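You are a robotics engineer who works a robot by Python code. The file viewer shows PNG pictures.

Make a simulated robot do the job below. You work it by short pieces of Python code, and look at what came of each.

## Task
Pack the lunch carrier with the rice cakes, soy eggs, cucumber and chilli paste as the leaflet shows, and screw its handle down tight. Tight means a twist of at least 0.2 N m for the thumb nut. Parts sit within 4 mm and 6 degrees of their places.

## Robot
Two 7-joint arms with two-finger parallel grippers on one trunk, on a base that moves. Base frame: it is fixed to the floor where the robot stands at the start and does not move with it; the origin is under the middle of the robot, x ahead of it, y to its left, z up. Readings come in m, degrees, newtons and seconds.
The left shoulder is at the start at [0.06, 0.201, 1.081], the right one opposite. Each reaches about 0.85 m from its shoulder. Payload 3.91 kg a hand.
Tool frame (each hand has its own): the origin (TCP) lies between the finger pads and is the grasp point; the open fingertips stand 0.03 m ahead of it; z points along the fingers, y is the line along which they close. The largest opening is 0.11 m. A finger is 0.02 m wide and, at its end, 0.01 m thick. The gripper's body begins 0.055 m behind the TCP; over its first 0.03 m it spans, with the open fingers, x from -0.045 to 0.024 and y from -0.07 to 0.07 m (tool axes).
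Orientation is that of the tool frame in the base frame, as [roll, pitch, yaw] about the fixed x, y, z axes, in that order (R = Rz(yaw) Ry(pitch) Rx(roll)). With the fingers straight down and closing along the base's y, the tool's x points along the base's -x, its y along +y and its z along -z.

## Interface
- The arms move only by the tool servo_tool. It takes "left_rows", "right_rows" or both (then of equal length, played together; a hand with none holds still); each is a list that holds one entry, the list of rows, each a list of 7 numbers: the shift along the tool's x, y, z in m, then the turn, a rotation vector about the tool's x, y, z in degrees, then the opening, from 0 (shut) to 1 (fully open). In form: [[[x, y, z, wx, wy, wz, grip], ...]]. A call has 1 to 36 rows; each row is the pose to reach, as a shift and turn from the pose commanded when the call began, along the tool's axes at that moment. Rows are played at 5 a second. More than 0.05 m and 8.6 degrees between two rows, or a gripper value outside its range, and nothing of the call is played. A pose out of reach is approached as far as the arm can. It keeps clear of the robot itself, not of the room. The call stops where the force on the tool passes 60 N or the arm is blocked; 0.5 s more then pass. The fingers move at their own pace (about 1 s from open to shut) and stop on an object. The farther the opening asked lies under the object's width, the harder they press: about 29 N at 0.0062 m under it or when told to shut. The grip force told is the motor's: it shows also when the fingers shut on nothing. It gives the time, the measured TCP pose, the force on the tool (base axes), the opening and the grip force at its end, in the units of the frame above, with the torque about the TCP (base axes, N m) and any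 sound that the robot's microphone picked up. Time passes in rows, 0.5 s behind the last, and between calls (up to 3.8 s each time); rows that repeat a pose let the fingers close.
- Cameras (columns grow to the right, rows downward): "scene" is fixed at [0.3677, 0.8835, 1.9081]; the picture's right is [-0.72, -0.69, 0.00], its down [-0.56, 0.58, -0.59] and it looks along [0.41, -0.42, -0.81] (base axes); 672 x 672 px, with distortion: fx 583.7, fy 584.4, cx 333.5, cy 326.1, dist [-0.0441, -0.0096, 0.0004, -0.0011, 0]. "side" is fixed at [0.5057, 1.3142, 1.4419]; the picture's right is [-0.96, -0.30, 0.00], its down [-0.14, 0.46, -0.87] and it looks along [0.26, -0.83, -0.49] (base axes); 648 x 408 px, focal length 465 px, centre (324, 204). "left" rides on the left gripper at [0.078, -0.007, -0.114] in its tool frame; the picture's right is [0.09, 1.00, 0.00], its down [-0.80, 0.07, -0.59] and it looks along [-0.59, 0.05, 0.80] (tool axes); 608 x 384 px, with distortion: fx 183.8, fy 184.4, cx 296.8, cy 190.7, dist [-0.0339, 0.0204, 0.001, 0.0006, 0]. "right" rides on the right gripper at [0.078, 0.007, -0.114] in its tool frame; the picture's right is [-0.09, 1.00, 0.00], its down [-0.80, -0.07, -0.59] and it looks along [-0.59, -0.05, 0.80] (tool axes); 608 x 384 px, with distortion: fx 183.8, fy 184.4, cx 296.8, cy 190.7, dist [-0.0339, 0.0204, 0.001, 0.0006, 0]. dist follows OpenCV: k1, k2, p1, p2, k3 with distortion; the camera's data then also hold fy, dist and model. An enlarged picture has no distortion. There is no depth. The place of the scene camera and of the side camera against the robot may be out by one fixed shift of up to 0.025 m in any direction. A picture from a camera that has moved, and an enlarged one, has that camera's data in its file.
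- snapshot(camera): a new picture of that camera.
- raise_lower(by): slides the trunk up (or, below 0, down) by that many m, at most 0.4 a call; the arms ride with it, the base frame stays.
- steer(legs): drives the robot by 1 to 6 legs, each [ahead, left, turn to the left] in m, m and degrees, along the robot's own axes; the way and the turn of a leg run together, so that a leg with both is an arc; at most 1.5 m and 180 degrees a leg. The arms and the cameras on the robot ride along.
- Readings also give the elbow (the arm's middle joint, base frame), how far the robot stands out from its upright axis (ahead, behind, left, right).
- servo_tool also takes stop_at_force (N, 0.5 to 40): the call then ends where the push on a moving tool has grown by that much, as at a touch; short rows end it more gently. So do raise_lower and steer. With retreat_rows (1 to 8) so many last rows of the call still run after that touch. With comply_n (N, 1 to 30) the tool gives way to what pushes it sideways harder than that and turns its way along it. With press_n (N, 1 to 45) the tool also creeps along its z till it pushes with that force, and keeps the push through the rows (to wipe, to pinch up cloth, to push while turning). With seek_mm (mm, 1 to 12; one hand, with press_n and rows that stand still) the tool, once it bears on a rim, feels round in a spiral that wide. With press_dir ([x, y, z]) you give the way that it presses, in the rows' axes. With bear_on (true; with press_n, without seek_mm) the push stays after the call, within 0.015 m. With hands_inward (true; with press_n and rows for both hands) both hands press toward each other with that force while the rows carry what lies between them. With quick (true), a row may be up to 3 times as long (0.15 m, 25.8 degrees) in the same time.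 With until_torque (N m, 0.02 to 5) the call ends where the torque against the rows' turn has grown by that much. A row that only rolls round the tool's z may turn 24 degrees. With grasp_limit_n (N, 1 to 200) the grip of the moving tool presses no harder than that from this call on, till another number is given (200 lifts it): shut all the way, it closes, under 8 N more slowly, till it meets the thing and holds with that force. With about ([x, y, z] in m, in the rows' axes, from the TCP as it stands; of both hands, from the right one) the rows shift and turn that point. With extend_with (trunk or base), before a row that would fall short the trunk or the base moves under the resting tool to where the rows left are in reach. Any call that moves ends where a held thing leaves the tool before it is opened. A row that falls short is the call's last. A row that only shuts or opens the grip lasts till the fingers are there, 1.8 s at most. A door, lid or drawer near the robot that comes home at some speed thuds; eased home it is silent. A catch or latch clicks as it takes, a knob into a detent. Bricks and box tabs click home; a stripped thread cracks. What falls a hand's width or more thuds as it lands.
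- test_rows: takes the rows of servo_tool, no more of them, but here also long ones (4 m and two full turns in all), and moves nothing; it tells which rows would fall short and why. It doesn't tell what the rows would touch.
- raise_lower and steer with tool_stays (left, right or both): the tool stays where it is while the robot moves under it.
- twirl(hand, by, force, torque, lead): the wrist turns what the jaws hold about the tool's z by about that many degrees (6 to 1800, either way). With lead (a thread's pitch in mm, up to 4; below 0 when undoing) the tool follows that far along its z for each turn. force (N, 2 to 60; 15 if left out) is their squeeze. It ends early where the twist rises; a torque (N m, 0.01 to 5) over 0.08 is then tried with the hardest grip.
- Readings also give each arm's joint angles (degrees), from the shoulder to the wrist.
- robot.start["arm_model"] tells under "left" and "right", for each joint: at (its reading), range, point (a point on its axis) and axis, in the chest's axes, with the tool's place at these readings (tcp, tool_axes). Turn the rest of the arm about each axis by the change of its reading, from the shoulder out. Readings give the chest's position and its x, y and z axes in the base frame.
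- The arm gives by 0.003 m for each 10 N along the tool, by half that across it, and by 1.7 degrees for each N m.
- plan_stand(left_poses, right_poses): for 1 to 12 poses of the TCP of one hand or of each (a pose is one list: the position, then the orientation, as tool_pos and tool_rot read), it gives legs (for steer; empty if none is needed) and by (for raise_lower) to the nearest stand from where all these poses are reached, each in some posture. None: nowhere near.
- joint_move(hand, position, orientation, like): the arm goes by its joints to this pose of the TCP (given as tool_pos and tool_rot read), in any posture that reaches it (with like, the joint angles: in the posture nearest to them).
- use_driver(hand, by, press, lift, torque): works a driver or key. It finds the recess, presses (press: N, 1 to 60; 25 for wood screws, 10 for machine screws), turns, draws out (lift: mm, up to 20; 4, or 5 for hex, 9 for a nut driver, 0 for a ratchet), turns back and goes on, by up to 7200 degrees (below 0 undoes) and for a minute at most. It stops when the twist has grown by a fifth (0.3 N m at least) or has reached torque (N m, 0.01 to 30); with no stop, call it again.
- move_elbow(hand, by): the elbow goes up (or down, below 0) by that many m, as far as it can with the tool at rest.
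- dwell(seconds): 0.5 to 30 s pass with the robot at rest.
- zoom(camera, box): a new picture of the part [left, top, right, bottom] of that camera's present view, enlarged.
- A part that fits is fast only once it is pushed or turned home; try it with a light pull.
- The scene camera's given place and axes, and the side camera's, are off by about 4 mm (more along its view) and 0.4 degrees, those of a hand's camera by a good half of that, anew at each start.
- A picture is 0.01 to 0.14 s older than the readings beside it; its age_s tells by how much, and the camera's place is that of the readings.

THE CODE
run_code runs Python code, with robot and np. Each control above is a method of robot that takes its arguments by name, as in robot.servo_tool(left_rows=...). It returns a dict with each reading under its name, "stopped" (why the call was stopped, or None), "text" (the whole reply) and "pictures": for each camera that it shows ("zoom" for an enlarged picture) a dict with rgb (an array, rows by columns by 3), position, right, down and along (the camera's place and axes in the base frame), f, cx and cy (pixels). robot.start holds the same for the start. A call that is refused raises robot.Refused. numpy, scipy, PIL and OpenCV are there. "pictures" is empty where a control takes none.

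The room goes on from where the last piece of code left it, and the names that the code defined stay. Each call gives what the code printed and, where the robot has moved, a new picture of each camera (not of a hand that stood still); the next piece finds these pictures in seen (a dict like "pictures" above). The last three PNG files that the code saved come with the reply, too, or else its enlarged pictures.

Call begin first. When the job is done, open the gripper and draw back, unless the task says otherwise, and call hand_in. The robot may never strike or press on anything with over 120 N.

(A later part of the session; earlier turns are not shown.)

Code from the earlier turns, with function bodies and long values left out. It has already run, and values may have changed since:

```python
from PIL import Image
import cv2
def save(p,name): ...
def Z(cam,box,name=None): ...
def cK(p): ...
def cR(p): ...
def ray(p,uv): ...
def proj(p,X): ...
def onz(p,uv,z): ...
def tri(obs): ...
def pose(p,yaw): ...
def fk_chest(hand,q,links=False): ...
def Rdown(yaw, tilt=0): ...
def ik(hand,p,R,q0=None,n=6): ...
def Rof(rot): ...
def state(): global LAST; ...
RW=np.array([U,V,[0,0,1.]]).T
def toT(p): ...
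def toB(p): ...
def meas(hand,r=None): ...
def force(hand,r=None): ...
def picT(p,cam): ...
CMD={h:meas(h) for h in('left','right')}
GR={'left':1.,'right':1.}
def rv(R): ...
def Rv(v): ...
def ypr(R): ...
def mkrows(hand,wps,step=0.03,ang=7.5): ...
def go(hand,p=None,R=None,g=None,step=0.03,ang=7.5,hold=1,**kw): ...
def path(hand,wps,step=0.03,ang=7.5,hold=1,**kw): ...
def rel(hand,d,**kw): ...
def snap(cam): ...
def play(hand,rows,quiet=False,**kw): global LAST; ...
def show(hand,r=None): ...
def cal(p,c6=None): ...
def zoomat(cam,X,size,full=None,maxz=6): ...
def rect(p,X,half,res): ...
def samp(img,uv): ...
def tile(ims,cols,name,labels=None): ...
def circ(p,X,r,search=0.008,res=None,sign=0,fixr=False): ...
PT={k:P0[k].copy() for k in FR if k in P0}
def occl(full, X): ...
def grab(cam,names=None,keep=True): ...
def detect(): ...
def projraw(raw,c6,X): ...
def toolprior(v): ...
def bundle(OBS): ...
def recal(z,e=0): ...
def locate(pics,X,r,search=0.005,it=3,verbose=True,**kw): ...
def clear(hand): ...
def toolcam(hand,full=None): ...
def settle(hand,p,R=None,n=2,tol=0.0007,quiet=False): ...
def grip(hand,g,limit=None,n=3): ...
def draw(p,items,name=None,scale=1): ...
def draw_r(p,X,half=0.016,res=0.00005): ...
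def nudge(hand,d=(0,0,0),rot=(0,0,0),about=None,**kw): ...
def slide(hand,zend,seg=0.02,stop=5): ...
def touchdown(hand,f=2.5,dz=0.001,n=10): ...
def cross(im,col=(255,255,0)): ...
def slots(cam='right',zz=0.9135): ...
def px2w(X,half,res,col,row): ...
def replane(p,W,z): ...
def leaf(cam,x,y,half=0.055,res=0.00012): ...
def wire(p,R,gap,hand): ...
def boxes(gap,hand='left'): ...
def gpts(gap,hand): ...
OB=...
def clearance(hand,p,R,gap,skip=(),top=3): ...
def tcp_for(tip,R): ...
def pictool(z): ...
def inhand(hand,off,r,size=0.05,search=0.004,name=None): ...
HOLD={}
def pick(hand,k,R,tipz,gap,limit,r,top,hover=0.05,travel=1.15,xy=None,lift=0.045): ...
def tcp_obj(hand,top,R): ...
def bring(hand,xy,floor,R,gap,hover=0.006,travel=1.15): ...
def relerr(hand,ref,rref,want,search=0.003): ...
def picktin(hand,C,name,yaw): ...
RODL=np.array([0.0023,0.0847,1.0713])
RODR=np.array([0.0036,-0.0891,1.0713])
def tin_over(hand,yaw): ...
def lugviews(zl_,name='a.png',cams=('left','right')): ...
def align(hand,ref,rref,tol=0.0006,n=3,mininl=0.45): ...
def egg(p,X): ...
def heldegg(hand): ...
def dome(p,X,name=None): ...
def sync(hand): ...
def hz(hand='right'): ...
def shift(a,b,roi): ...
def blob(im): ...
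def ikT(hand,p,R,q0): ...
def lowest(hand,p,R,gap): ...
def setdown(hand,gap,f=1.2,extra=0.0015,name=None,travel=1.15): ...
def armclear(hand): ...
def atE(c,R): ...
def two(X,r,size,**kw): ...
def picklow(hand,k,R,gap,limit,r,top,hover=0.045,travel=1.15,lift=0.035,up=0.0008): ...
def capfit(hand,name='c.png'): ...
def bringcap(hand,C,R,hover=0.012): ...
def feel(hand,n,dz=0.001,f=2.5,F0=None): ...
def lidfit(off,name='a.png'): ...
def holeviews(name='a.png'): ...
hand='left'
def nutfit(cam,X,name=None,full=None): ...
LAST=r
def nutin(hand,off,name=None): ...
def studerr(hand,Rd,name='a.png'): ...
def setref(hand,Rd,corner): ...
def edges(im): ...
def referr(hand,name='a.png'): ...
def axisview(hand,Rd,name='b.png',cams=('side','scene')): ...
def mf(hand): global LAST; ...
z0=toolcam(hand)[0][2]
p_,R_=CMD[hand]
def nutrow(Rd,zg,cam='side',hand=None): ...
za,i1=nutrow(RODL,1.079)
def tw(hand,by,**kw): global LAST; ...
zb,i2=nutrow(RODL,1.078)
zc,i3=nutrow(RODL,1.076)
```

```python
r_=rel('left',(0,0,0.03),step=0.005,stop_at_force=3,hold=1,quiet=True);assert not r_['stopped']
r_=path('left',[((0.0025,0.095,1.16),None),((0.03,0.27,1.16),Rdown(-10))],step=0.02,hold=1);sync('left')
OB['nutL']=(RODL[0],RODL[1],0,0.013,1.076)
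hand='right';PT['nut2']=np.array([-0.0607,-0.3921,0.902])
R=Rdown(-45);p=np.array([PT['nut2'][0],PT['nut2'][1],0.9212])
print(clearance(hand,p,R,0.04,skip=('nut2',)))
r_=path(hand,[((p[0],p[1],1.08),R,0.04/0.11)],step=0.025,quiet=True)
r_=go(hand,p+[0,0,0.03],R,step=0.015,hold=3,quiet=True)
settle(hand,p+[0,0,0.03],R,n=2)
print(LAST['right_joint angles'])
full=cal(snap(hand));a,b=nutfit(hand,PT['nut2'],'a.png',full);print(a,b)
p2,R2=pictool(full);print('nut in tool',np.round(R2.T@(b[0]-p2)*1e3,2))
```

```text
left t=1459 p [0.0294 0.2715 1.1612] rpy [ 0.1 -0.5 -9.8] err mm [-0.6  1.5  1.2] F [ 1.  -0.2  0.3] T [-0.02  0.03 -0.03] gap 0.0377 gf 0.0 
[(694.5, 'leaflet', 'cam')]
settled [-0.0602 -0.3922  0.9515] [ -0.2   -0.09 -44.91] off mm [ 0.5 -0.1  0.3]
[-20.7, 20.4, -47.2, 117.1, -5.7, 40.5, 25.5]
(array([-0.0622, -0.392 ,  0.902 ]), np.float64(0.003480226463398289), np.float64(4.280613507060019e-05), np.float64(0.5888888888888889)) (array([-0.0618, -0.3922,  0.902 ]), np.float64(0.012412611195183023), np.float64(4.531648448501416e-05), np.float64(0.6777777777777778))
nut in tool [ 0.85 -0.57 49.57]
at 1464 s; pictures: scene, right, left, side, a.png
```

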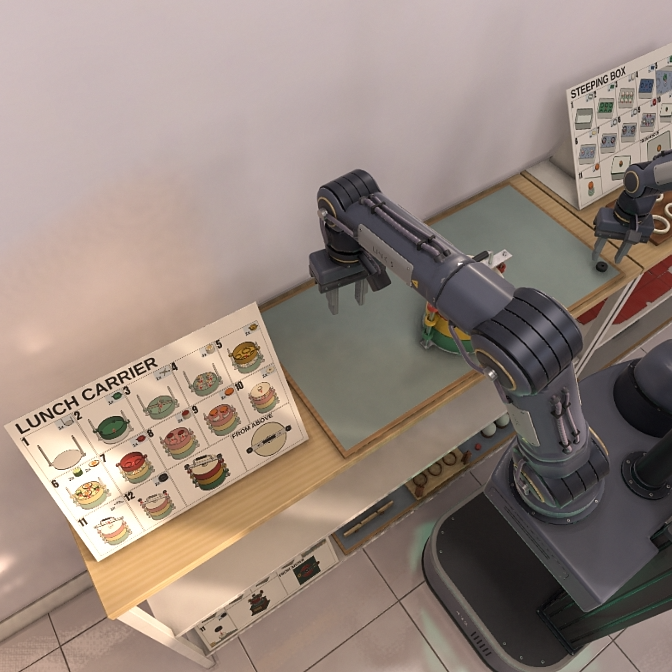

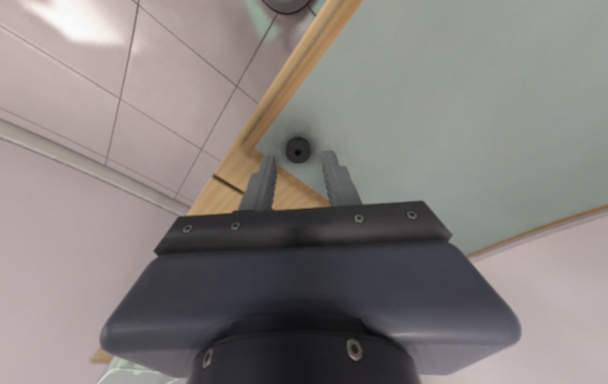

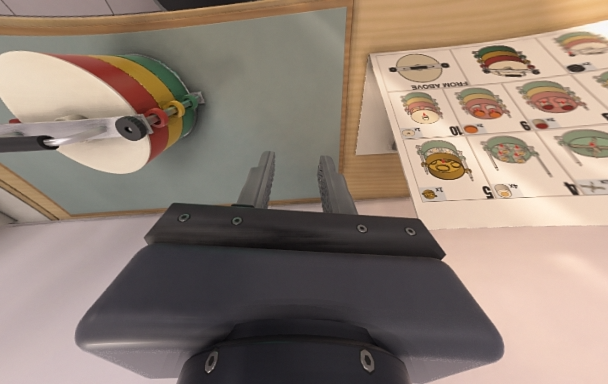

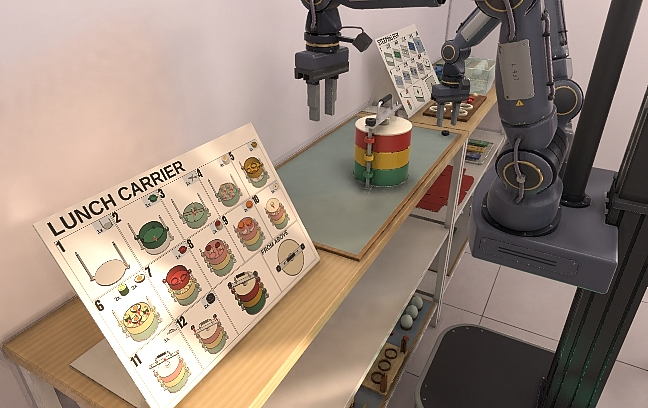

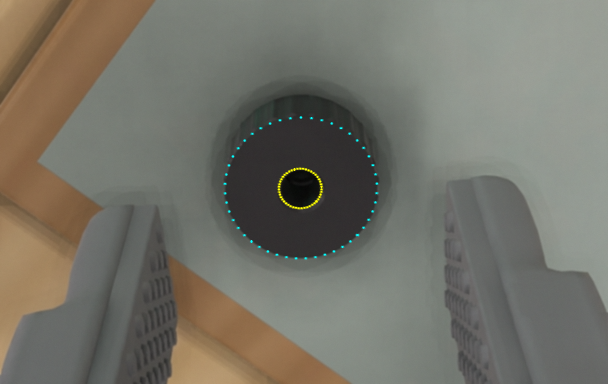

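```python
pm,Rm=toolcam(hand);dn=Rm@(R2.T@(b[0]-p2)*[1,1,0]);p=np.r_[(pm+dn)[:2],0.9212];print(p)
r_=rel(hand,(0.8*dn[0],0.8*dn[1],-0.006),step=0.003,hold=1,quiet=True)
r_=rel(hand,(0,0,p[2]-(pm[2]-0.006)),step=0.004,stop_at_force=3,hold=2);assert not r_['stopped']
settle(hand,p,R,n=1)
r=tw(hand,96,force=12)
grip(hand,0.0,limit=20,n=6)
pm,Rm=toolcam(hand);off=np.array([0,0,pm[2]-0.9015]);print(pm,off)
o0=nutin(hand,off)
rel(hand,(0,0,0.03),step=0.006,hold=3)
o=nutin(hand,o0,'a.png');HOLD[hand]=dict(k='nut2',off=o,r=0.0036);OB.pop('nut2',None)
save(zoomat('side',toolcam(hand)[0]-[0,0,0.025],0.03,maxz=10),'b.png')
```

```text
[-0.0612 -0.392   0.9212]
right t=1467 p [-0.0617 -0.3894  0.9217] rpy [ -0.2  -0.1 -44.9] err mm [-3.   2.4 -2.1] F [ 1.1 -0.3  0.4] T [-0.    0.02  0.03] gap 0.04 gf 0.1 
settled [-0.06   -0.392   0.9202] [ -0.18  -0.05 -44.92] off mm [ 1.2 -0.  -1. ]
right t=1476 p [-0.0599 -0.394   0.9208] rpy [   0.1   -0.4 -140.9] err mm [0. 0. 0.] F [-0.1 -0.  -0.8] T [ 0.02 -0.01 -0.03] gap 0.0378 gf 0.1 
   > fingers rolled: 96.0
   > strokes: 2
right t=1478 p [-0.0601 -0.3933  0.9213] rpy [   0.1   -0.3 -140.9] err mm [-0.2  0.7  0.5] F [-0.3 -0.1  1.3] T [-0.04 -0.01 -0.02] gap 0.0235 gf 16.9 
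[-0.0596 -0.3935  0.9215] [0.   0.   0.02]
nut in hand mm [ 1.56  0.14 19.99] r 3.35 inl 0.8 | outer [ 1.48  0.24 19.99] r 12.77 inl 0.44
right t=1480 p [-0.0601 -0.3921  0.9506] rpy [   0.1   -0.3 -140.9] err mm [-0.2  1.9 -0.2] F [ 0.4 -0.3  0.4] T [-0.03  0.01  0.  ] gap 0.0235 gf 17.1 
nut in hand mm [ 1.65  0.45 19.99] r 3.58 inl 0.51 | outer [ 1.53  0.31 19.99] r 12.82 inl 0.5
at 1480 s; pictures: scene, right, side, a.png, b.png
```

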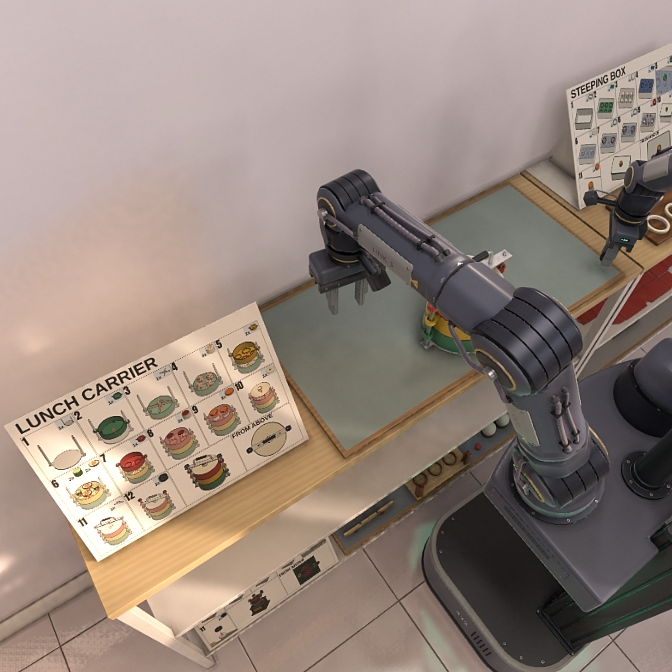

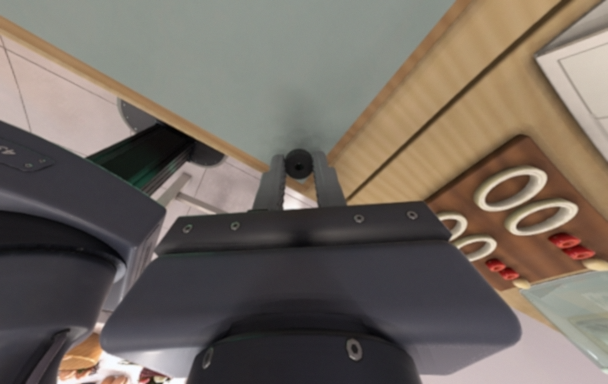

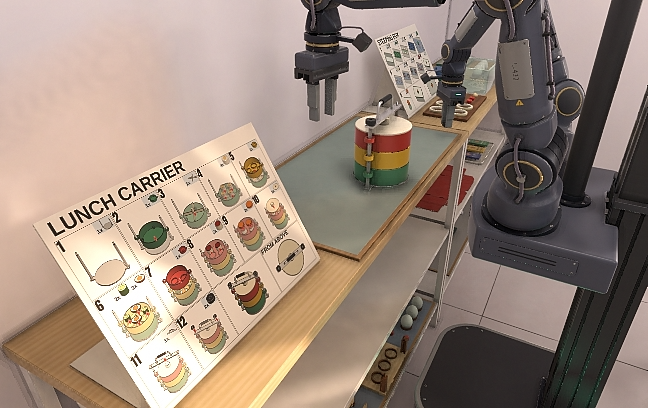

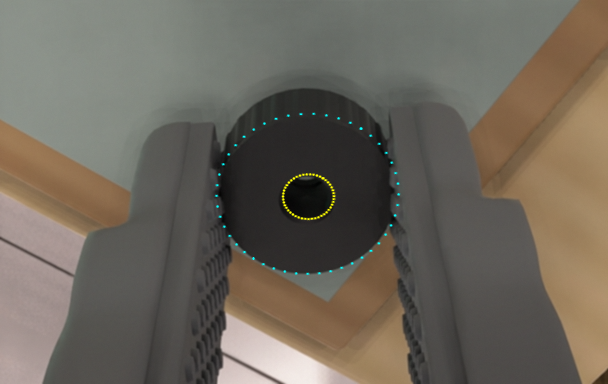

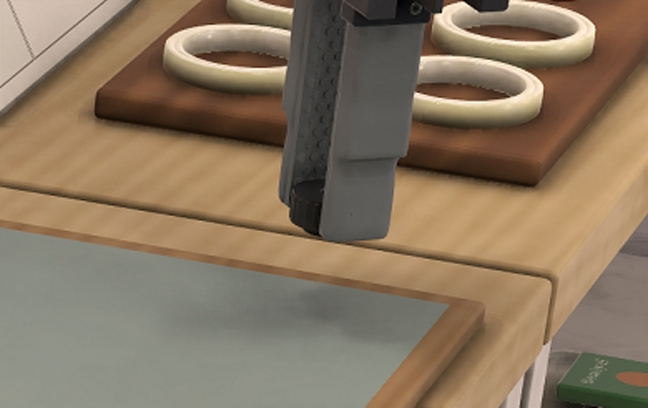

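```python
HOLD[hand]['off']=np.array([0.0017,0.0003,0.0195]);o=HOLD[hand]['off']
R=Rdown(45);p=np.array([RODR[0],RODR[1],1.0713+0.013])-R@o;print(p)
print([clearance(hand,p-[0,0,0.010],Rdown(y),0.0375,top=1,skip=('rodR',)+tuple('bar%d'%i for i in range(19))) for y in(45,-30,-45,-135,-150)])
r_=path(hand,[((-0.05,-0.37,1.0),Rdown(-45)),((-0.02,-0.28,1.15),Rdown(45))],step=0.012,hold=1,quiet=True)
r_=path(hand,[((p[0],p[1],1.15),R)],step=0.012,hold=2,quiet=True)
r_=go(hand,(p[0],p[1],p[2]+0.035),R,step=0.005,hold=2,quiet=True)
settle(hand,(p[0],p[1],p[2]+0.035),R,n=2)
nutin(hand,o);d=studerr(hand,RODR,'c.png')
setref(hand,RODR,(-0.011,-0.012))
r_=rel(hand,(-0.8*d[0],-0.8*d[1],-(d[2]-0.013-0.004)),step=0.004,stop_at_force=2.5,hold=3);assert not r_['stopped']
d=referr(hand);axisview(hand,RODR);print(LAST['right_joint angles'])
```

```text
[ 0.005  -0.0881  1.1038]
[[(9.7, 'grip0', 'fin+')], [(5.4, 'grip0', 'fin+')], [(12.5, 'grip0', 'fin+')], [(9.7, 'grip0', 'fin-')], [(1.9, 'grip0', 'fin-')]]
settled [ 0.0049 -0.0882  1.1386] [-0.07 -0.27 44.94] off mm [-0.1 -0.1 -0.2]
nut in hand mm [ 2.03  0.13 19.5 ] r 3.58 inl 0.52 | outer [ 1.98  0.29 19.5 ] r 12.76 inl 0.48
tip [ 0.0037 -0.0894  1.0713] [0.002  0.     0.9556] nut-tip mm [ 0.58  0.13 47.57] tilt [-0.14 -0.24 44.88]
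tip [ 0.0038 -0.0894  1.0713] [0.002  0.     0.9333]
right t=1496 p [ 0.0043 -0.0881  1.1091] rpy [-0.  -0.3 45. ] err mm [-0.4 -1.2  1.9] F [ 0.5 -0.1 -0.4] T [ 0.01 -0.04 -0.02] gap 0.0235 gf 16.9 
match 0.76 ref shift mm [-0.5  1.3] nut top - tip mm [-0.93  0.37 18.43] rpy [-0.05 -0.3  44.97]
side right is [-0.94 -0.34  0.  ]
scene right is [-0.84 -0.55  0.  ]
[-51.5, 29.1, -26.5, 89.4, -5.5, 73.2, -15.9]
at 1496 s; pictures: scene, right, side, c.png, a.png, b.png
```

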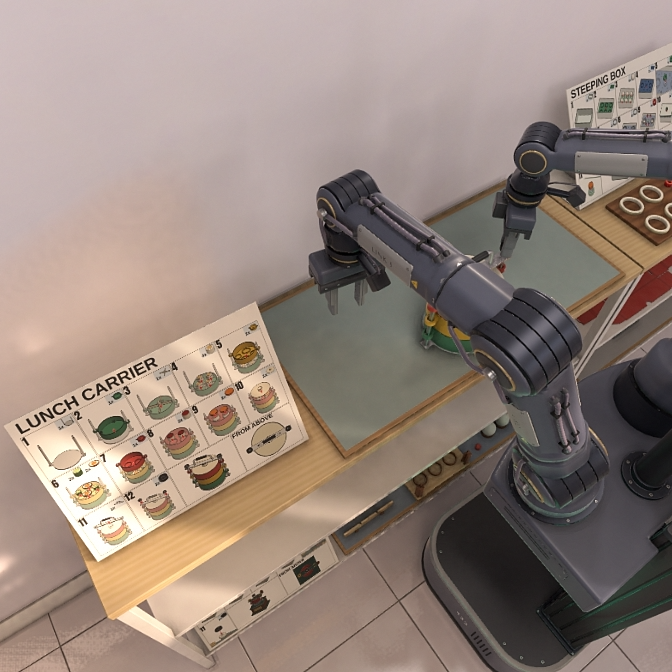

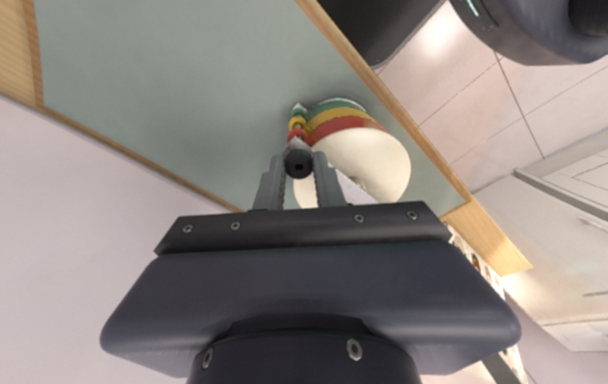

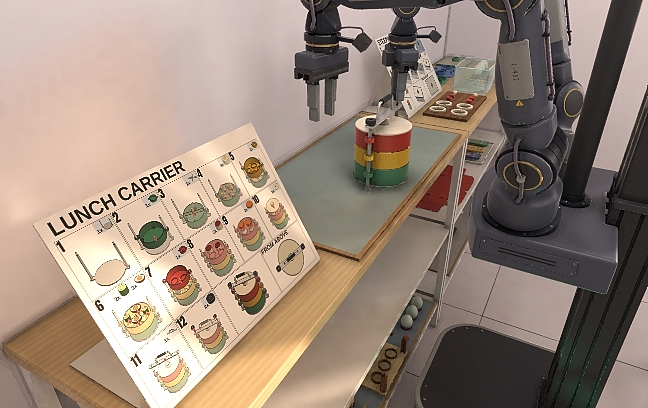

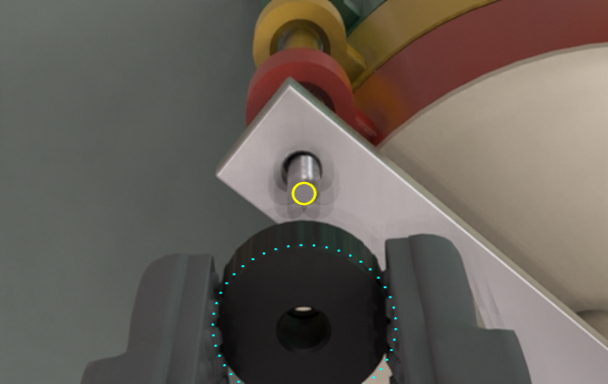

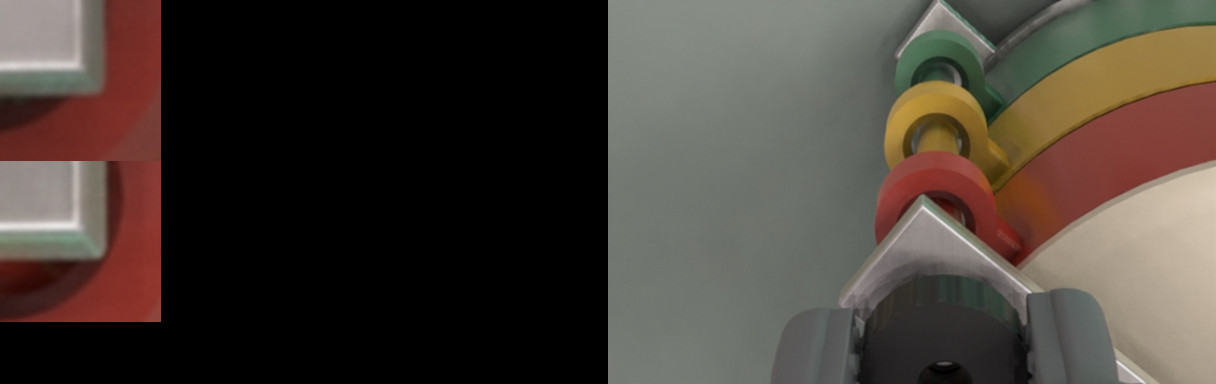

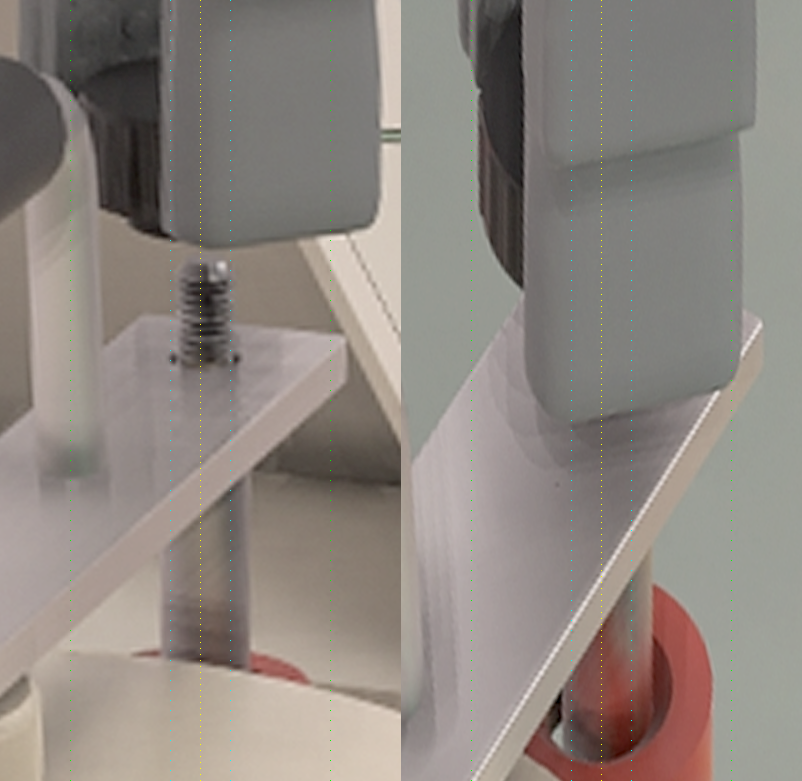

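```python
rel(hand,(0.0003,-0.0009,-0.002),hold=4,quiet=True)
d=referr(hand)
F0=mf(hand);print(F0)
def feel2(hand,n,dz,f,F0):
    lat=np.zeros(2)
    for i in range(n):
        r=rel(hand,(lat[0],lat[1],-dz),hold=4,quiet=True);F=(force(hand)[0]+np.array(r[hand+'_mean force'])@RW)/2-F0 if hand+'_mean force' in r else force(hand)[0]-F0
        pm,Rm=toolcam(hand);X=pm+Rm@HOLD[hand]['off']
        print('  top z %.4f'%X[2],'F',np.round(F,1),r['stopped'] or '')
        lat=np.where(np.abs(F[:2])>1.2,np.clip(F[:2]*0.00015,-0.0005,0.0005),0)
        if F[2]>f: break
feel2(hand,16,0.0008,2.5,F0);show(hand)
d=referr(hand);axisview(hand,RODR)
```

```text
match 0.75 ref shift mm [-1.    0.05] nut top - tip mm [-0.04  0.49 15.88] rpy [-0.02 -0.26 44.88]
[-0.0675  0.323  -0.12  ]
  top z 1.0867 F [-0.1 -0.9 -0.1] 
  top z 1.0863 F [ 0.  -0.5 -0.1] 
  top z 1.0864 F [ 0.3 -0.2  0.2] 
  top z 1.0855 F [-0.1 -0.4  0.1] 
  top z 1.0833 F [-0.4  0.1  0.1] 
  top z 1.0831 F [-0.6  0.4 -0.4] 
  top z 1.0828 F [ 0.4 -0.1  0.4] 
  top z 1.0818 F [ 0.2 -0.1 -0.3] 
  top z 1.0804 F [-0.5  0.3  0.1] 
  top z 1.0794 F [-0.8  1.5 -0.4] 
  top z 1.0791 F [-2.1  0.5 -0.2] 
  top z 1.0791 F [-1.5 -0.1  2.1] 
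  top z 1.0791 F [-2.4 -1.1  3.9] 
right t=1513 p [ 0.0038 -0.0886  1.0984] rpy [ 0.1 -0.3 45. ] err mm [-0.7 -1.1  3.6] F [-2.8 -1.2  3.7] T [0.02 0.1  0.05] gap 0.0233 gf 16.1 
match 0.68 ref shift mm [-0.5   0.65] nut top - tip mm [-0.55 -0.27  8.08] rpy [ 0.21 -0.21 44.94]
side right is [-0.94 -0.34  0.  ]
scene right is [-0.84 -0.55  0.  ]
at 1513 s; pictures: scene, right, side, a.png, b.png
```

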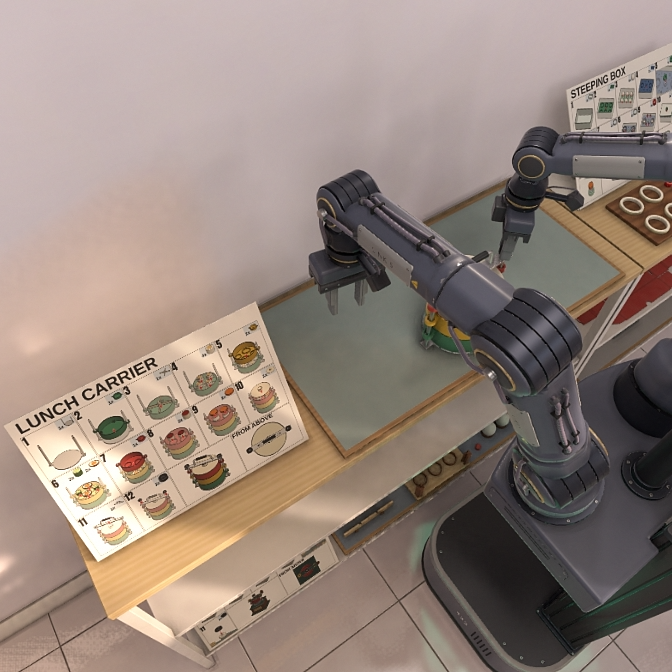

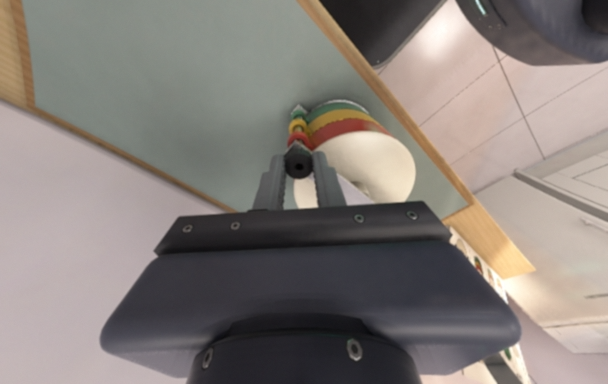

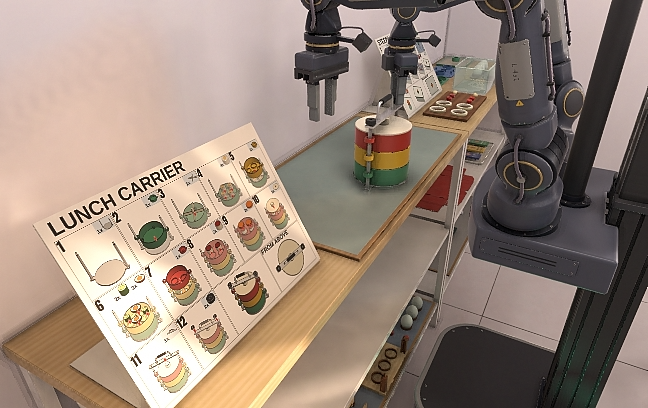

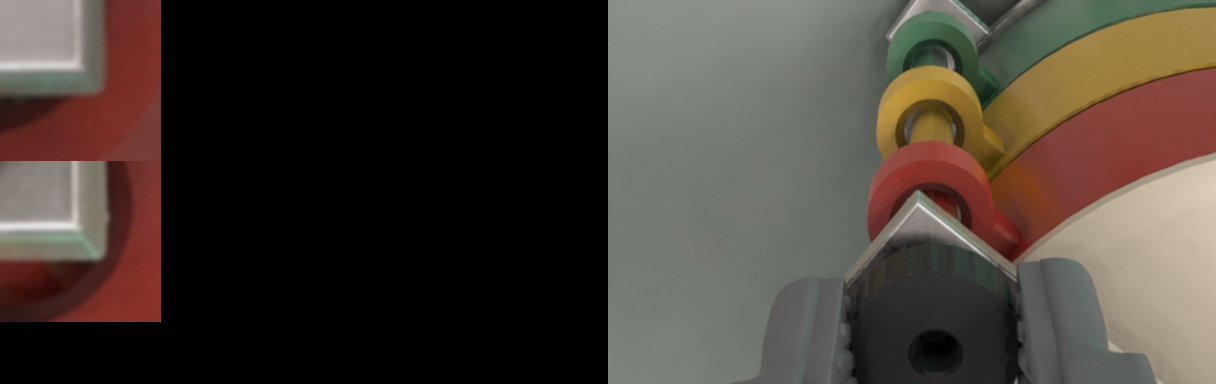

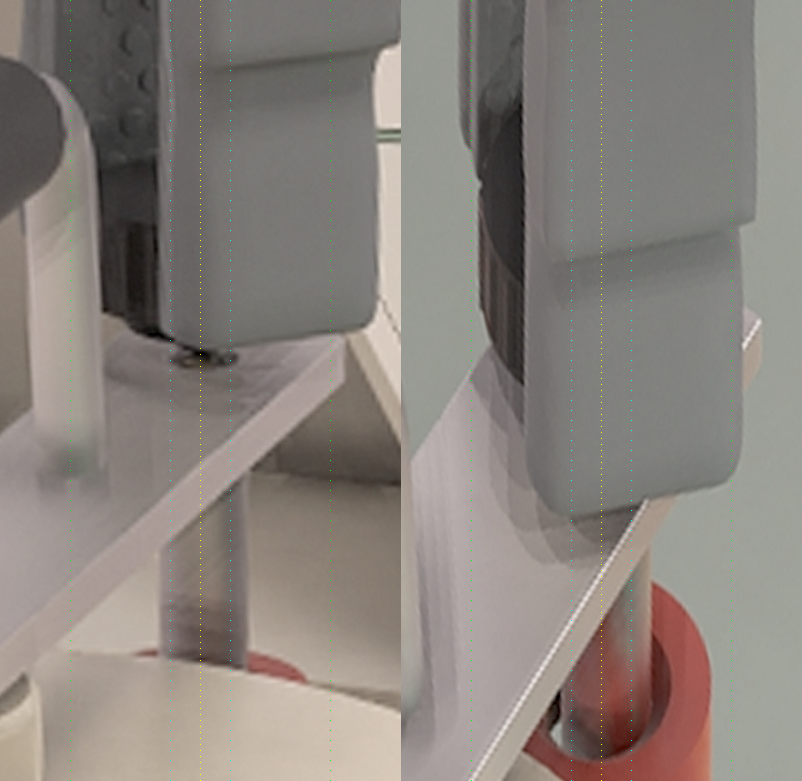

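```python
rel(hand,(-0.0002,-0.0001,0.001),hold=3,quiet=True);print(mf(hand))
grip(hand,0.036/0.11,n=3)
def nutoff(hand,ztop,name=None):
    full=cal(snap(hand));p2,R2=pictool(full);pm,Rm=toolcam(hand,full);Rd=RODL if hand=='left' else RODR
    dep=pm[2]-ztop;X=p2+R2@np.array([0,0,dep]);z=zoomat(hand,X,0.04,full);b=circ(z,X,0.0127,0.004,res=0.00012);o=R2.T@(b[0]-p2)
    c=np.array([0,-0.00075,0]) if hand=='left' else np.array([0,0.0003,0])
    print('nut from the jaws axis, tool mm',np.round((o-c)*1e3,2),'r',round(b[1]*1e3,2),'inl',round(b[3],2),'yaw',round(ypr(R2)[2],1))
    if name: draw(z,[(b[0],b[1])],name)
    return R2@((o-c)*[1,1,0]),R2
d1,Ra=nutoff(hand,1.0785)
p_=CMD[hand][0]+d1
r_=go(hand,p_,Rdown(45),hold=3);d1,Ra=nutoff(hand,1.0785)
r_=go(hand,p_,Rdown(135),ang=8,hold=3);d2,Rb=nutoff(hand,1.0785,'a.png')
dd=Ra[:,1]*(d1@Ra[:,1])+Rb[:,1]*(d2@Rb[:,1]);print('by the closing directions',np.round(dd*1e3,2),'d1',np.round(d1*1e3,2),'d2',np.round(d2*1e3,2));print(LAST['right_joint angles'])
za,i1=nutrow(RODR,1.079);Image.fromarray(i1).save('b.png')
```

```text
[2.722  0.7117 1.97  ]
right t=1516 p [ 0.0037 -0.0883  1.0981] rpy [-0.   0.1 44.9] err mm [-0.5 -0.7  2.3] F [ 0.7  0.4 -0.2] T [-0.    0.01 -0.01] gap 0.0354 gf 0.1 
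nut from the jaws axis, tool mm [ 0.33  0.49 19.95] r 12.53 inl 0.59 yaw 45.0
right t=1517 p [ 0.0026 -0.0882  1.0986] rpy [ 0.  -0.2 44.9] err mm [-1.1 -0.7  2.8] F [0.1 0.  0.2] T [ 0.01 -0.04  0.04] gap 0.0354 gf 0.1 
nut from the jaws axis, tool mm [ 0.34 -0.76 19.66] r 12.54 inl 0.6 yaw 44.9
right t=1520 p [ 0.0027 -0.0885  1.0981] rpy [ -0.3  -0.1 135.1] err mm [-1.  -1.   2.3] F [ 0.6 -0.5 -0.3] T [-0.01  0.04 -0.01] gap 0.0354 gf 0.0 
nut from the jaws axis, tool mm [ 1.83  0.44 19.61] r 12.69 inl 0.59 yaw 135.1
by the closing directions [ 0.23 -0.85 -0.  ] d1 [ 0.3  -0.78 -0.  ] d2 [ 0.99 -1.6  -0.01]
[-37.3, 27.5, -6.9, 91.1, -14.5, 72.3, -98.4]
nut top z 1.07871
at 1520 s; pictures: scene, right, side, a.png, b.png
```

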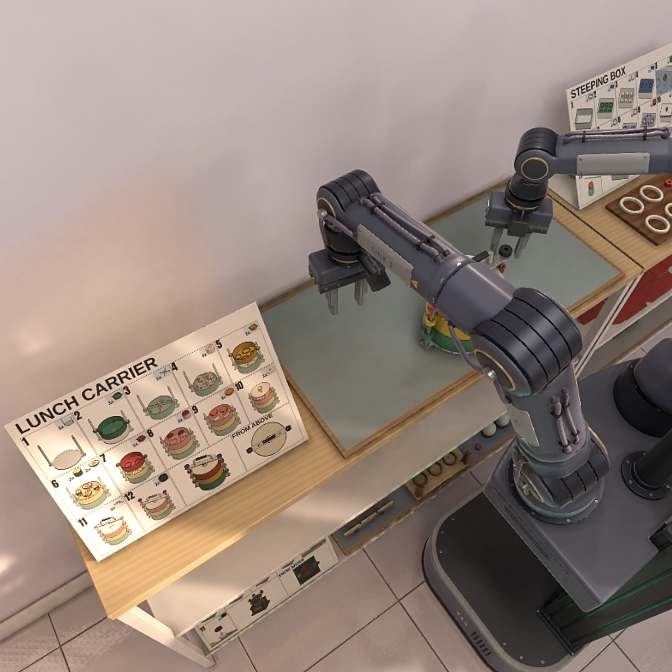

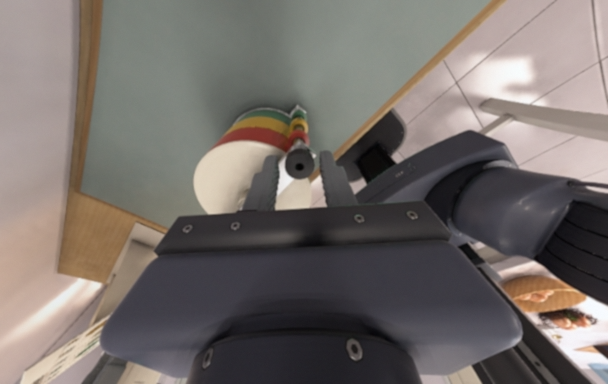

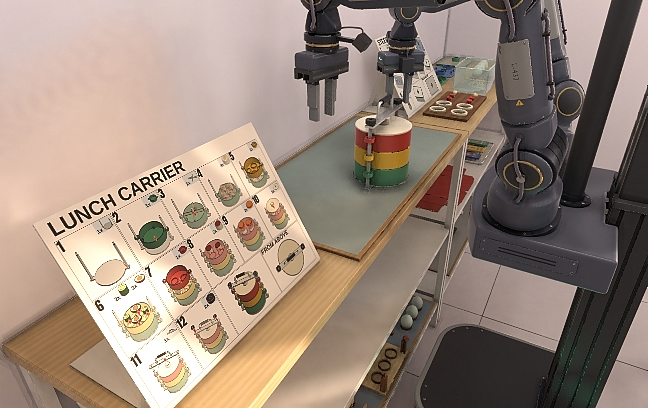

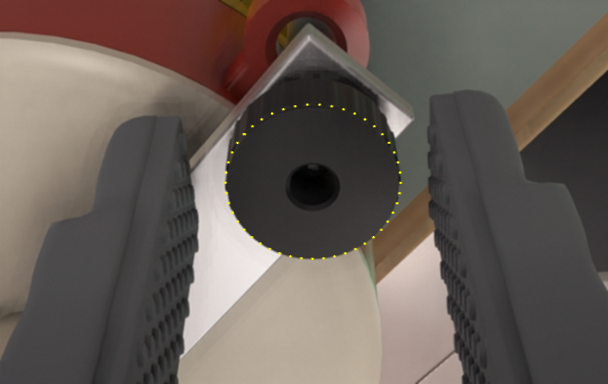

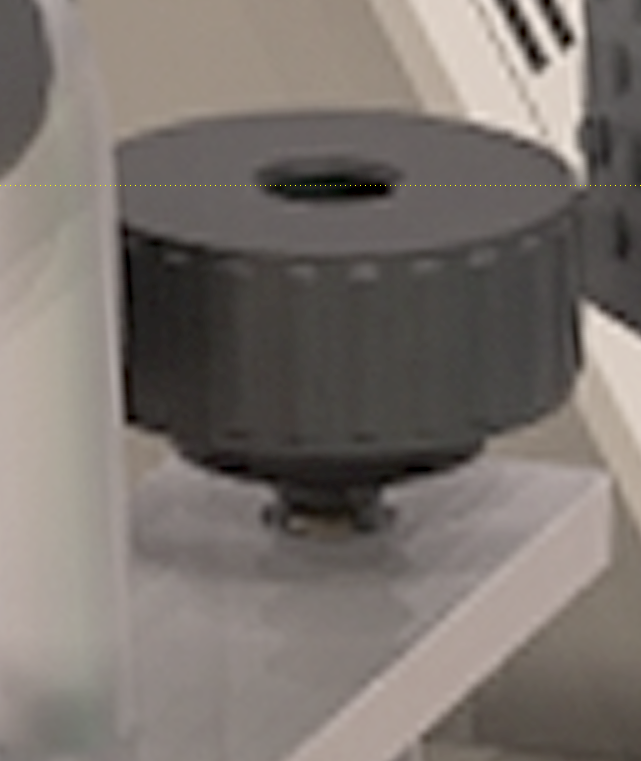

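```python
r_=rel(hand,(0.0002,-0.0008,-0.0008),hold=3);d2,Rb=nutoff(hand,1.0785)
def rollback(hand,deg):
    p_,R_=CMD[hand];return go(hand,p_,R_@Rv((0,0,-deg)),ang=8.4,hold=2,quiet=True)
def strokes(hand,n,force=15,**kw):
    for i in range(n):
        y0=ypr(meas(hand)[1])[2]
        r=tw(hand,90,force=force,lead=1.0,**kw)
        rollback(hand,r['fingers rolled'] if abs(((y0-ypr(meas(hand)[1])[2]+180)%360-180)-r['fingers rolled'])<3 else (y0-ypr(meas(hand)[1])[2]+180)%360-180)
        if r['stopped'] or r['fingers rolled']<88: return r
strokes(hand,4);show(hand)
d2,Rb=nutoff(hand,1.0775)
zb,i2=nutrow(RODR,1.078);tile([i1,i2],2,'a.png')
```

```text
right t=1521 p [ 0.0033 -0.0882  1.097 ] rpy [ -0.3  -0.1 135. ] err mm [-0.6  0.1  2. ] F [0.9 0.8 0. ] T [-0.03  0.04 -0.02] gap 0.0354 gf 0.2 
nut from the jaws axis, tool mm [ 1.47 -0.23 18.44] r 12.63 inl 0.57 yaw 134.9
right t=1528 p [ 0.0037 -0.0874  1.0975] rpy [ 0.  -0.5 44.9] err mm [0. 0. 0.] F [0.1 0.4 0.7] T [-0.01  0.01 -0.02] gap 0.0383 gf 0.0 
   > fingers rolled: 90.0
   > strokes: 2
right t=1538 p [ 0.0033 -0.088   1.097 ] rpy [ 0.2 -0.3 44.8] err mm [0. 0. 0.] F [ 0.2 -0.5  0.2] T [-0.01 -0.01  0.01] gap 0.0375 gf 0.2 
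   > fingers rolled: 90.0
   > strokes: 2
right t=1548 p [ 0.003  -0.0882  1.0971] rpy [ 0.  -0.6 44.9] err mm [0. 0. 0.] F [-0.2 -0.5 -0.6] T [0.01 0.01 0.  ] gap 0.0383 gf 0.0 
   > fingers rolled: 90.0
   > strokes: 2
right t=1557 p [ 0.0032 -0.0882  1.0967] rpy [ 0.2 -0.3 45. ] err mm [0. 0. 0.] F [0.  0.3 0.1] T [ 0.03 -0.    0.01] gap 0.0372 gf 0.1 
   > fingers rolled: 90.0
   > strokes: 2
right t=1560 p [ 0.0027 -0.0909  1.0956] rpy [ -0.3  -0.3 134.8] err mm [-0.5 -2.7 -1.1] F [-0.1  0.4 -0.1] T [-0.02 -0.01 -0.04] gap 0.0372 gf 0.0 
nut from the jaws axis, tool mm [ 0.86 -1.   18.41] r 12.59 inl 0.56 yaw 134.9
nut top z 1.07765
at 1560 s; pictures: scene, side, a.png
```

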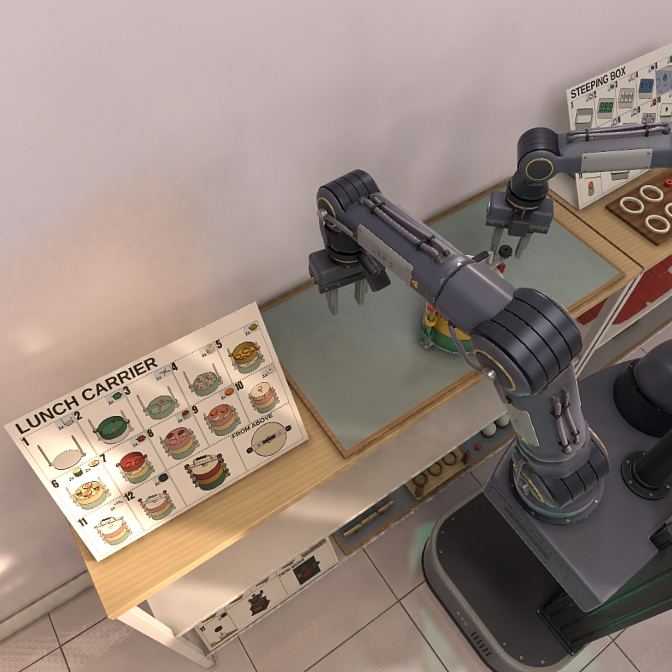

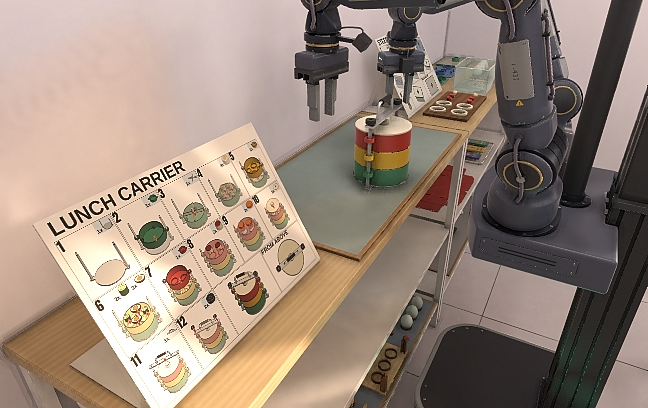

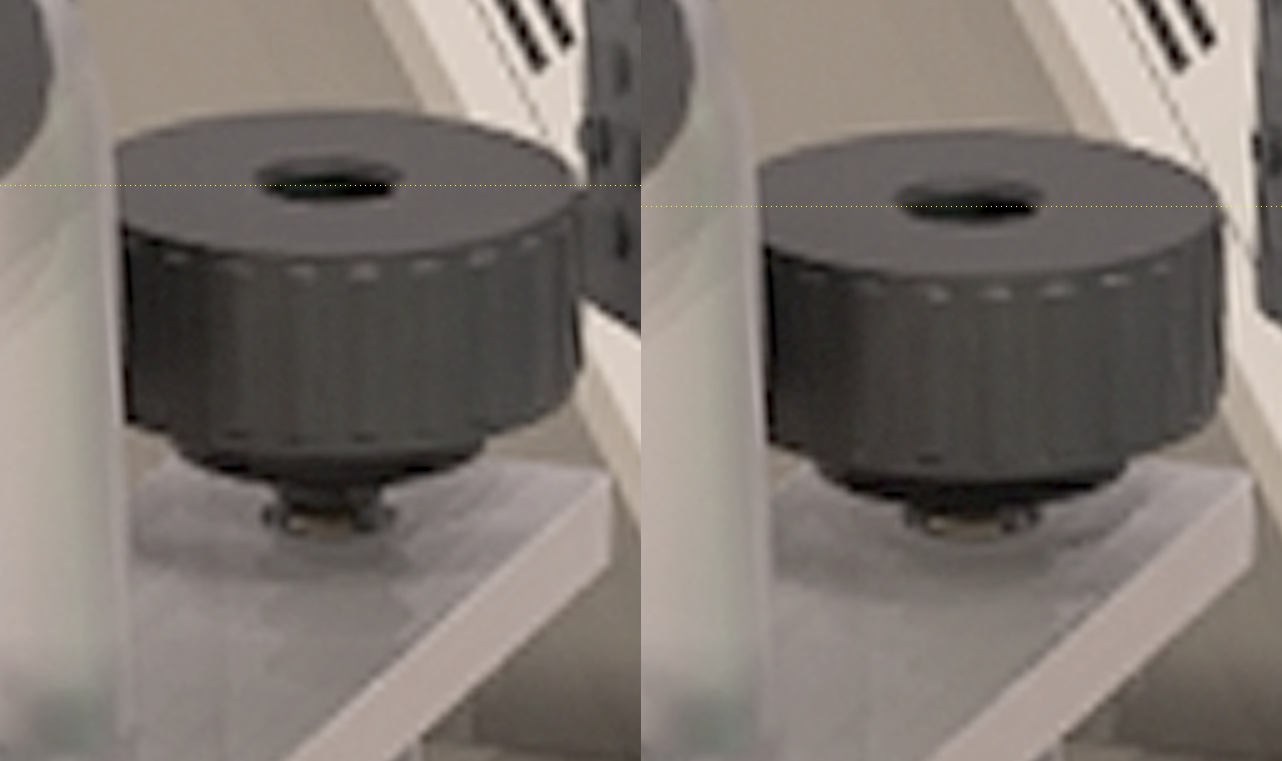

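```python
r_=rel(hand,Rb[:,1]*(d2@Rb[:,1])*0.6*[1,1,0],hold=2,quiet=True)
strokes(hand,4);d2,Rb=nutoff(hand,1.0765)
strokes(hand,4);d2,Rb=nutoff(hand,1.0755)
zc,i3=nutrow(RODR,1.076);zl,i4=nutrow(RODL,1.076);tile([i4,i3],2,'a.png')
```

```text
right t=1568 p [ 0.003  -0.0883  1.0959] rpy [ 0.  -0.3 45.2] err mm [0. 0. 0.] F [-0.5 -0.5 -0.2] T [ 0.02 -0.02 -0.01] gap 0.0381 gf 0.1 
   > fingers rolled: 90.0
   > strokes: 2
right t=1578 p [ 0.0031 -0.0892  1.0955] rpy [ 0.1 -0.3 44.7] err mm [0. 0. 0.] F [-0.5  0.1  1.1] T [0.03 0.01 0.  ] gap 0.0372 gf 0.1 
   > fingers rolled: 90.0
   > strokes: 2
right t=1588 p [ 0.004  -0.0884  1.096 ] rpy [ 0.2 -0.4 45. ] err mm [0. 0. 0.] F [-0.6 -0.4  0.6] T [ 0.01 -0.01 -0.04] gap 0.0384 gf 0.1 
   > fingers rolled: 90.0
   > strokes: 2
right t=1598 p [ 0.0038 -0.0881  1.0955] rpy [ 0.2 -0.2 45. ] err mm [0. 0. 0.] F [ 0.2  0.5 -0.2] T [ 0.   -0.01 -0.02] gap 0.0374 gf 0.1 
   > fingers rolled: 90.0
   > strokes: 2
nut from the jaws axis, tool mm [ 0.83 -0.09 18.61] r 12.66 inl 0.57 yaw 135.2
right t=1608 p [ 0.003  -0.0909  1.0948] rpy [ 0.1 -0.4 44.8] err mm [0. 0. 0.] F [ 0.1  0.1 -0.1] T [ 0.04 -0.01  0.  ] gap 0.0381 gf 0.1 
   > fingers rolled: 90.0
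   > strokes: 2
right t=1618 p [ 0.0039 -0.0884  1.0948] rpy [-0.  -0.2 45. ] err mm [0. 0. 0.] F [-0.4  0.6  0.1] T [ 0.01 -0.01 -0.02] gap 0.0365 gf 0.1 
   > fingers rolled: 90.0
   > strokes: 2
right t=1628 p [ 0.0029 -0.0886  1.0947] rpy [-0.  -0.2 45. ] err mm [0. 0. 0.] F [ 0.5 -0.7  0.6] T [-0.    0.01  0.01] gap 0.0382 gf 0.1 
   > fingers rolled: 90.0
   > strokes: 2
right t=1638 p [ 0.0039 -0.0893  1.0939] rpy [ 0.1 -0.4 45. ] err mm [0. 0. 0.] F [-0.2  0.3  0.4] T [ 0.02  0.02 -0.02] gap 0.0364 gf 0.0 
   > fingers rolled: 90.0
   > strokes: 2
nut from the jaws axis, tool mm [ 0.41 -0.35 17.73] r 12.64 inl 0.56 yaw 135.2
nut top z 1.07556
nut top z 1.07544
at 1640 s; pictures: scene, side, a.png
```

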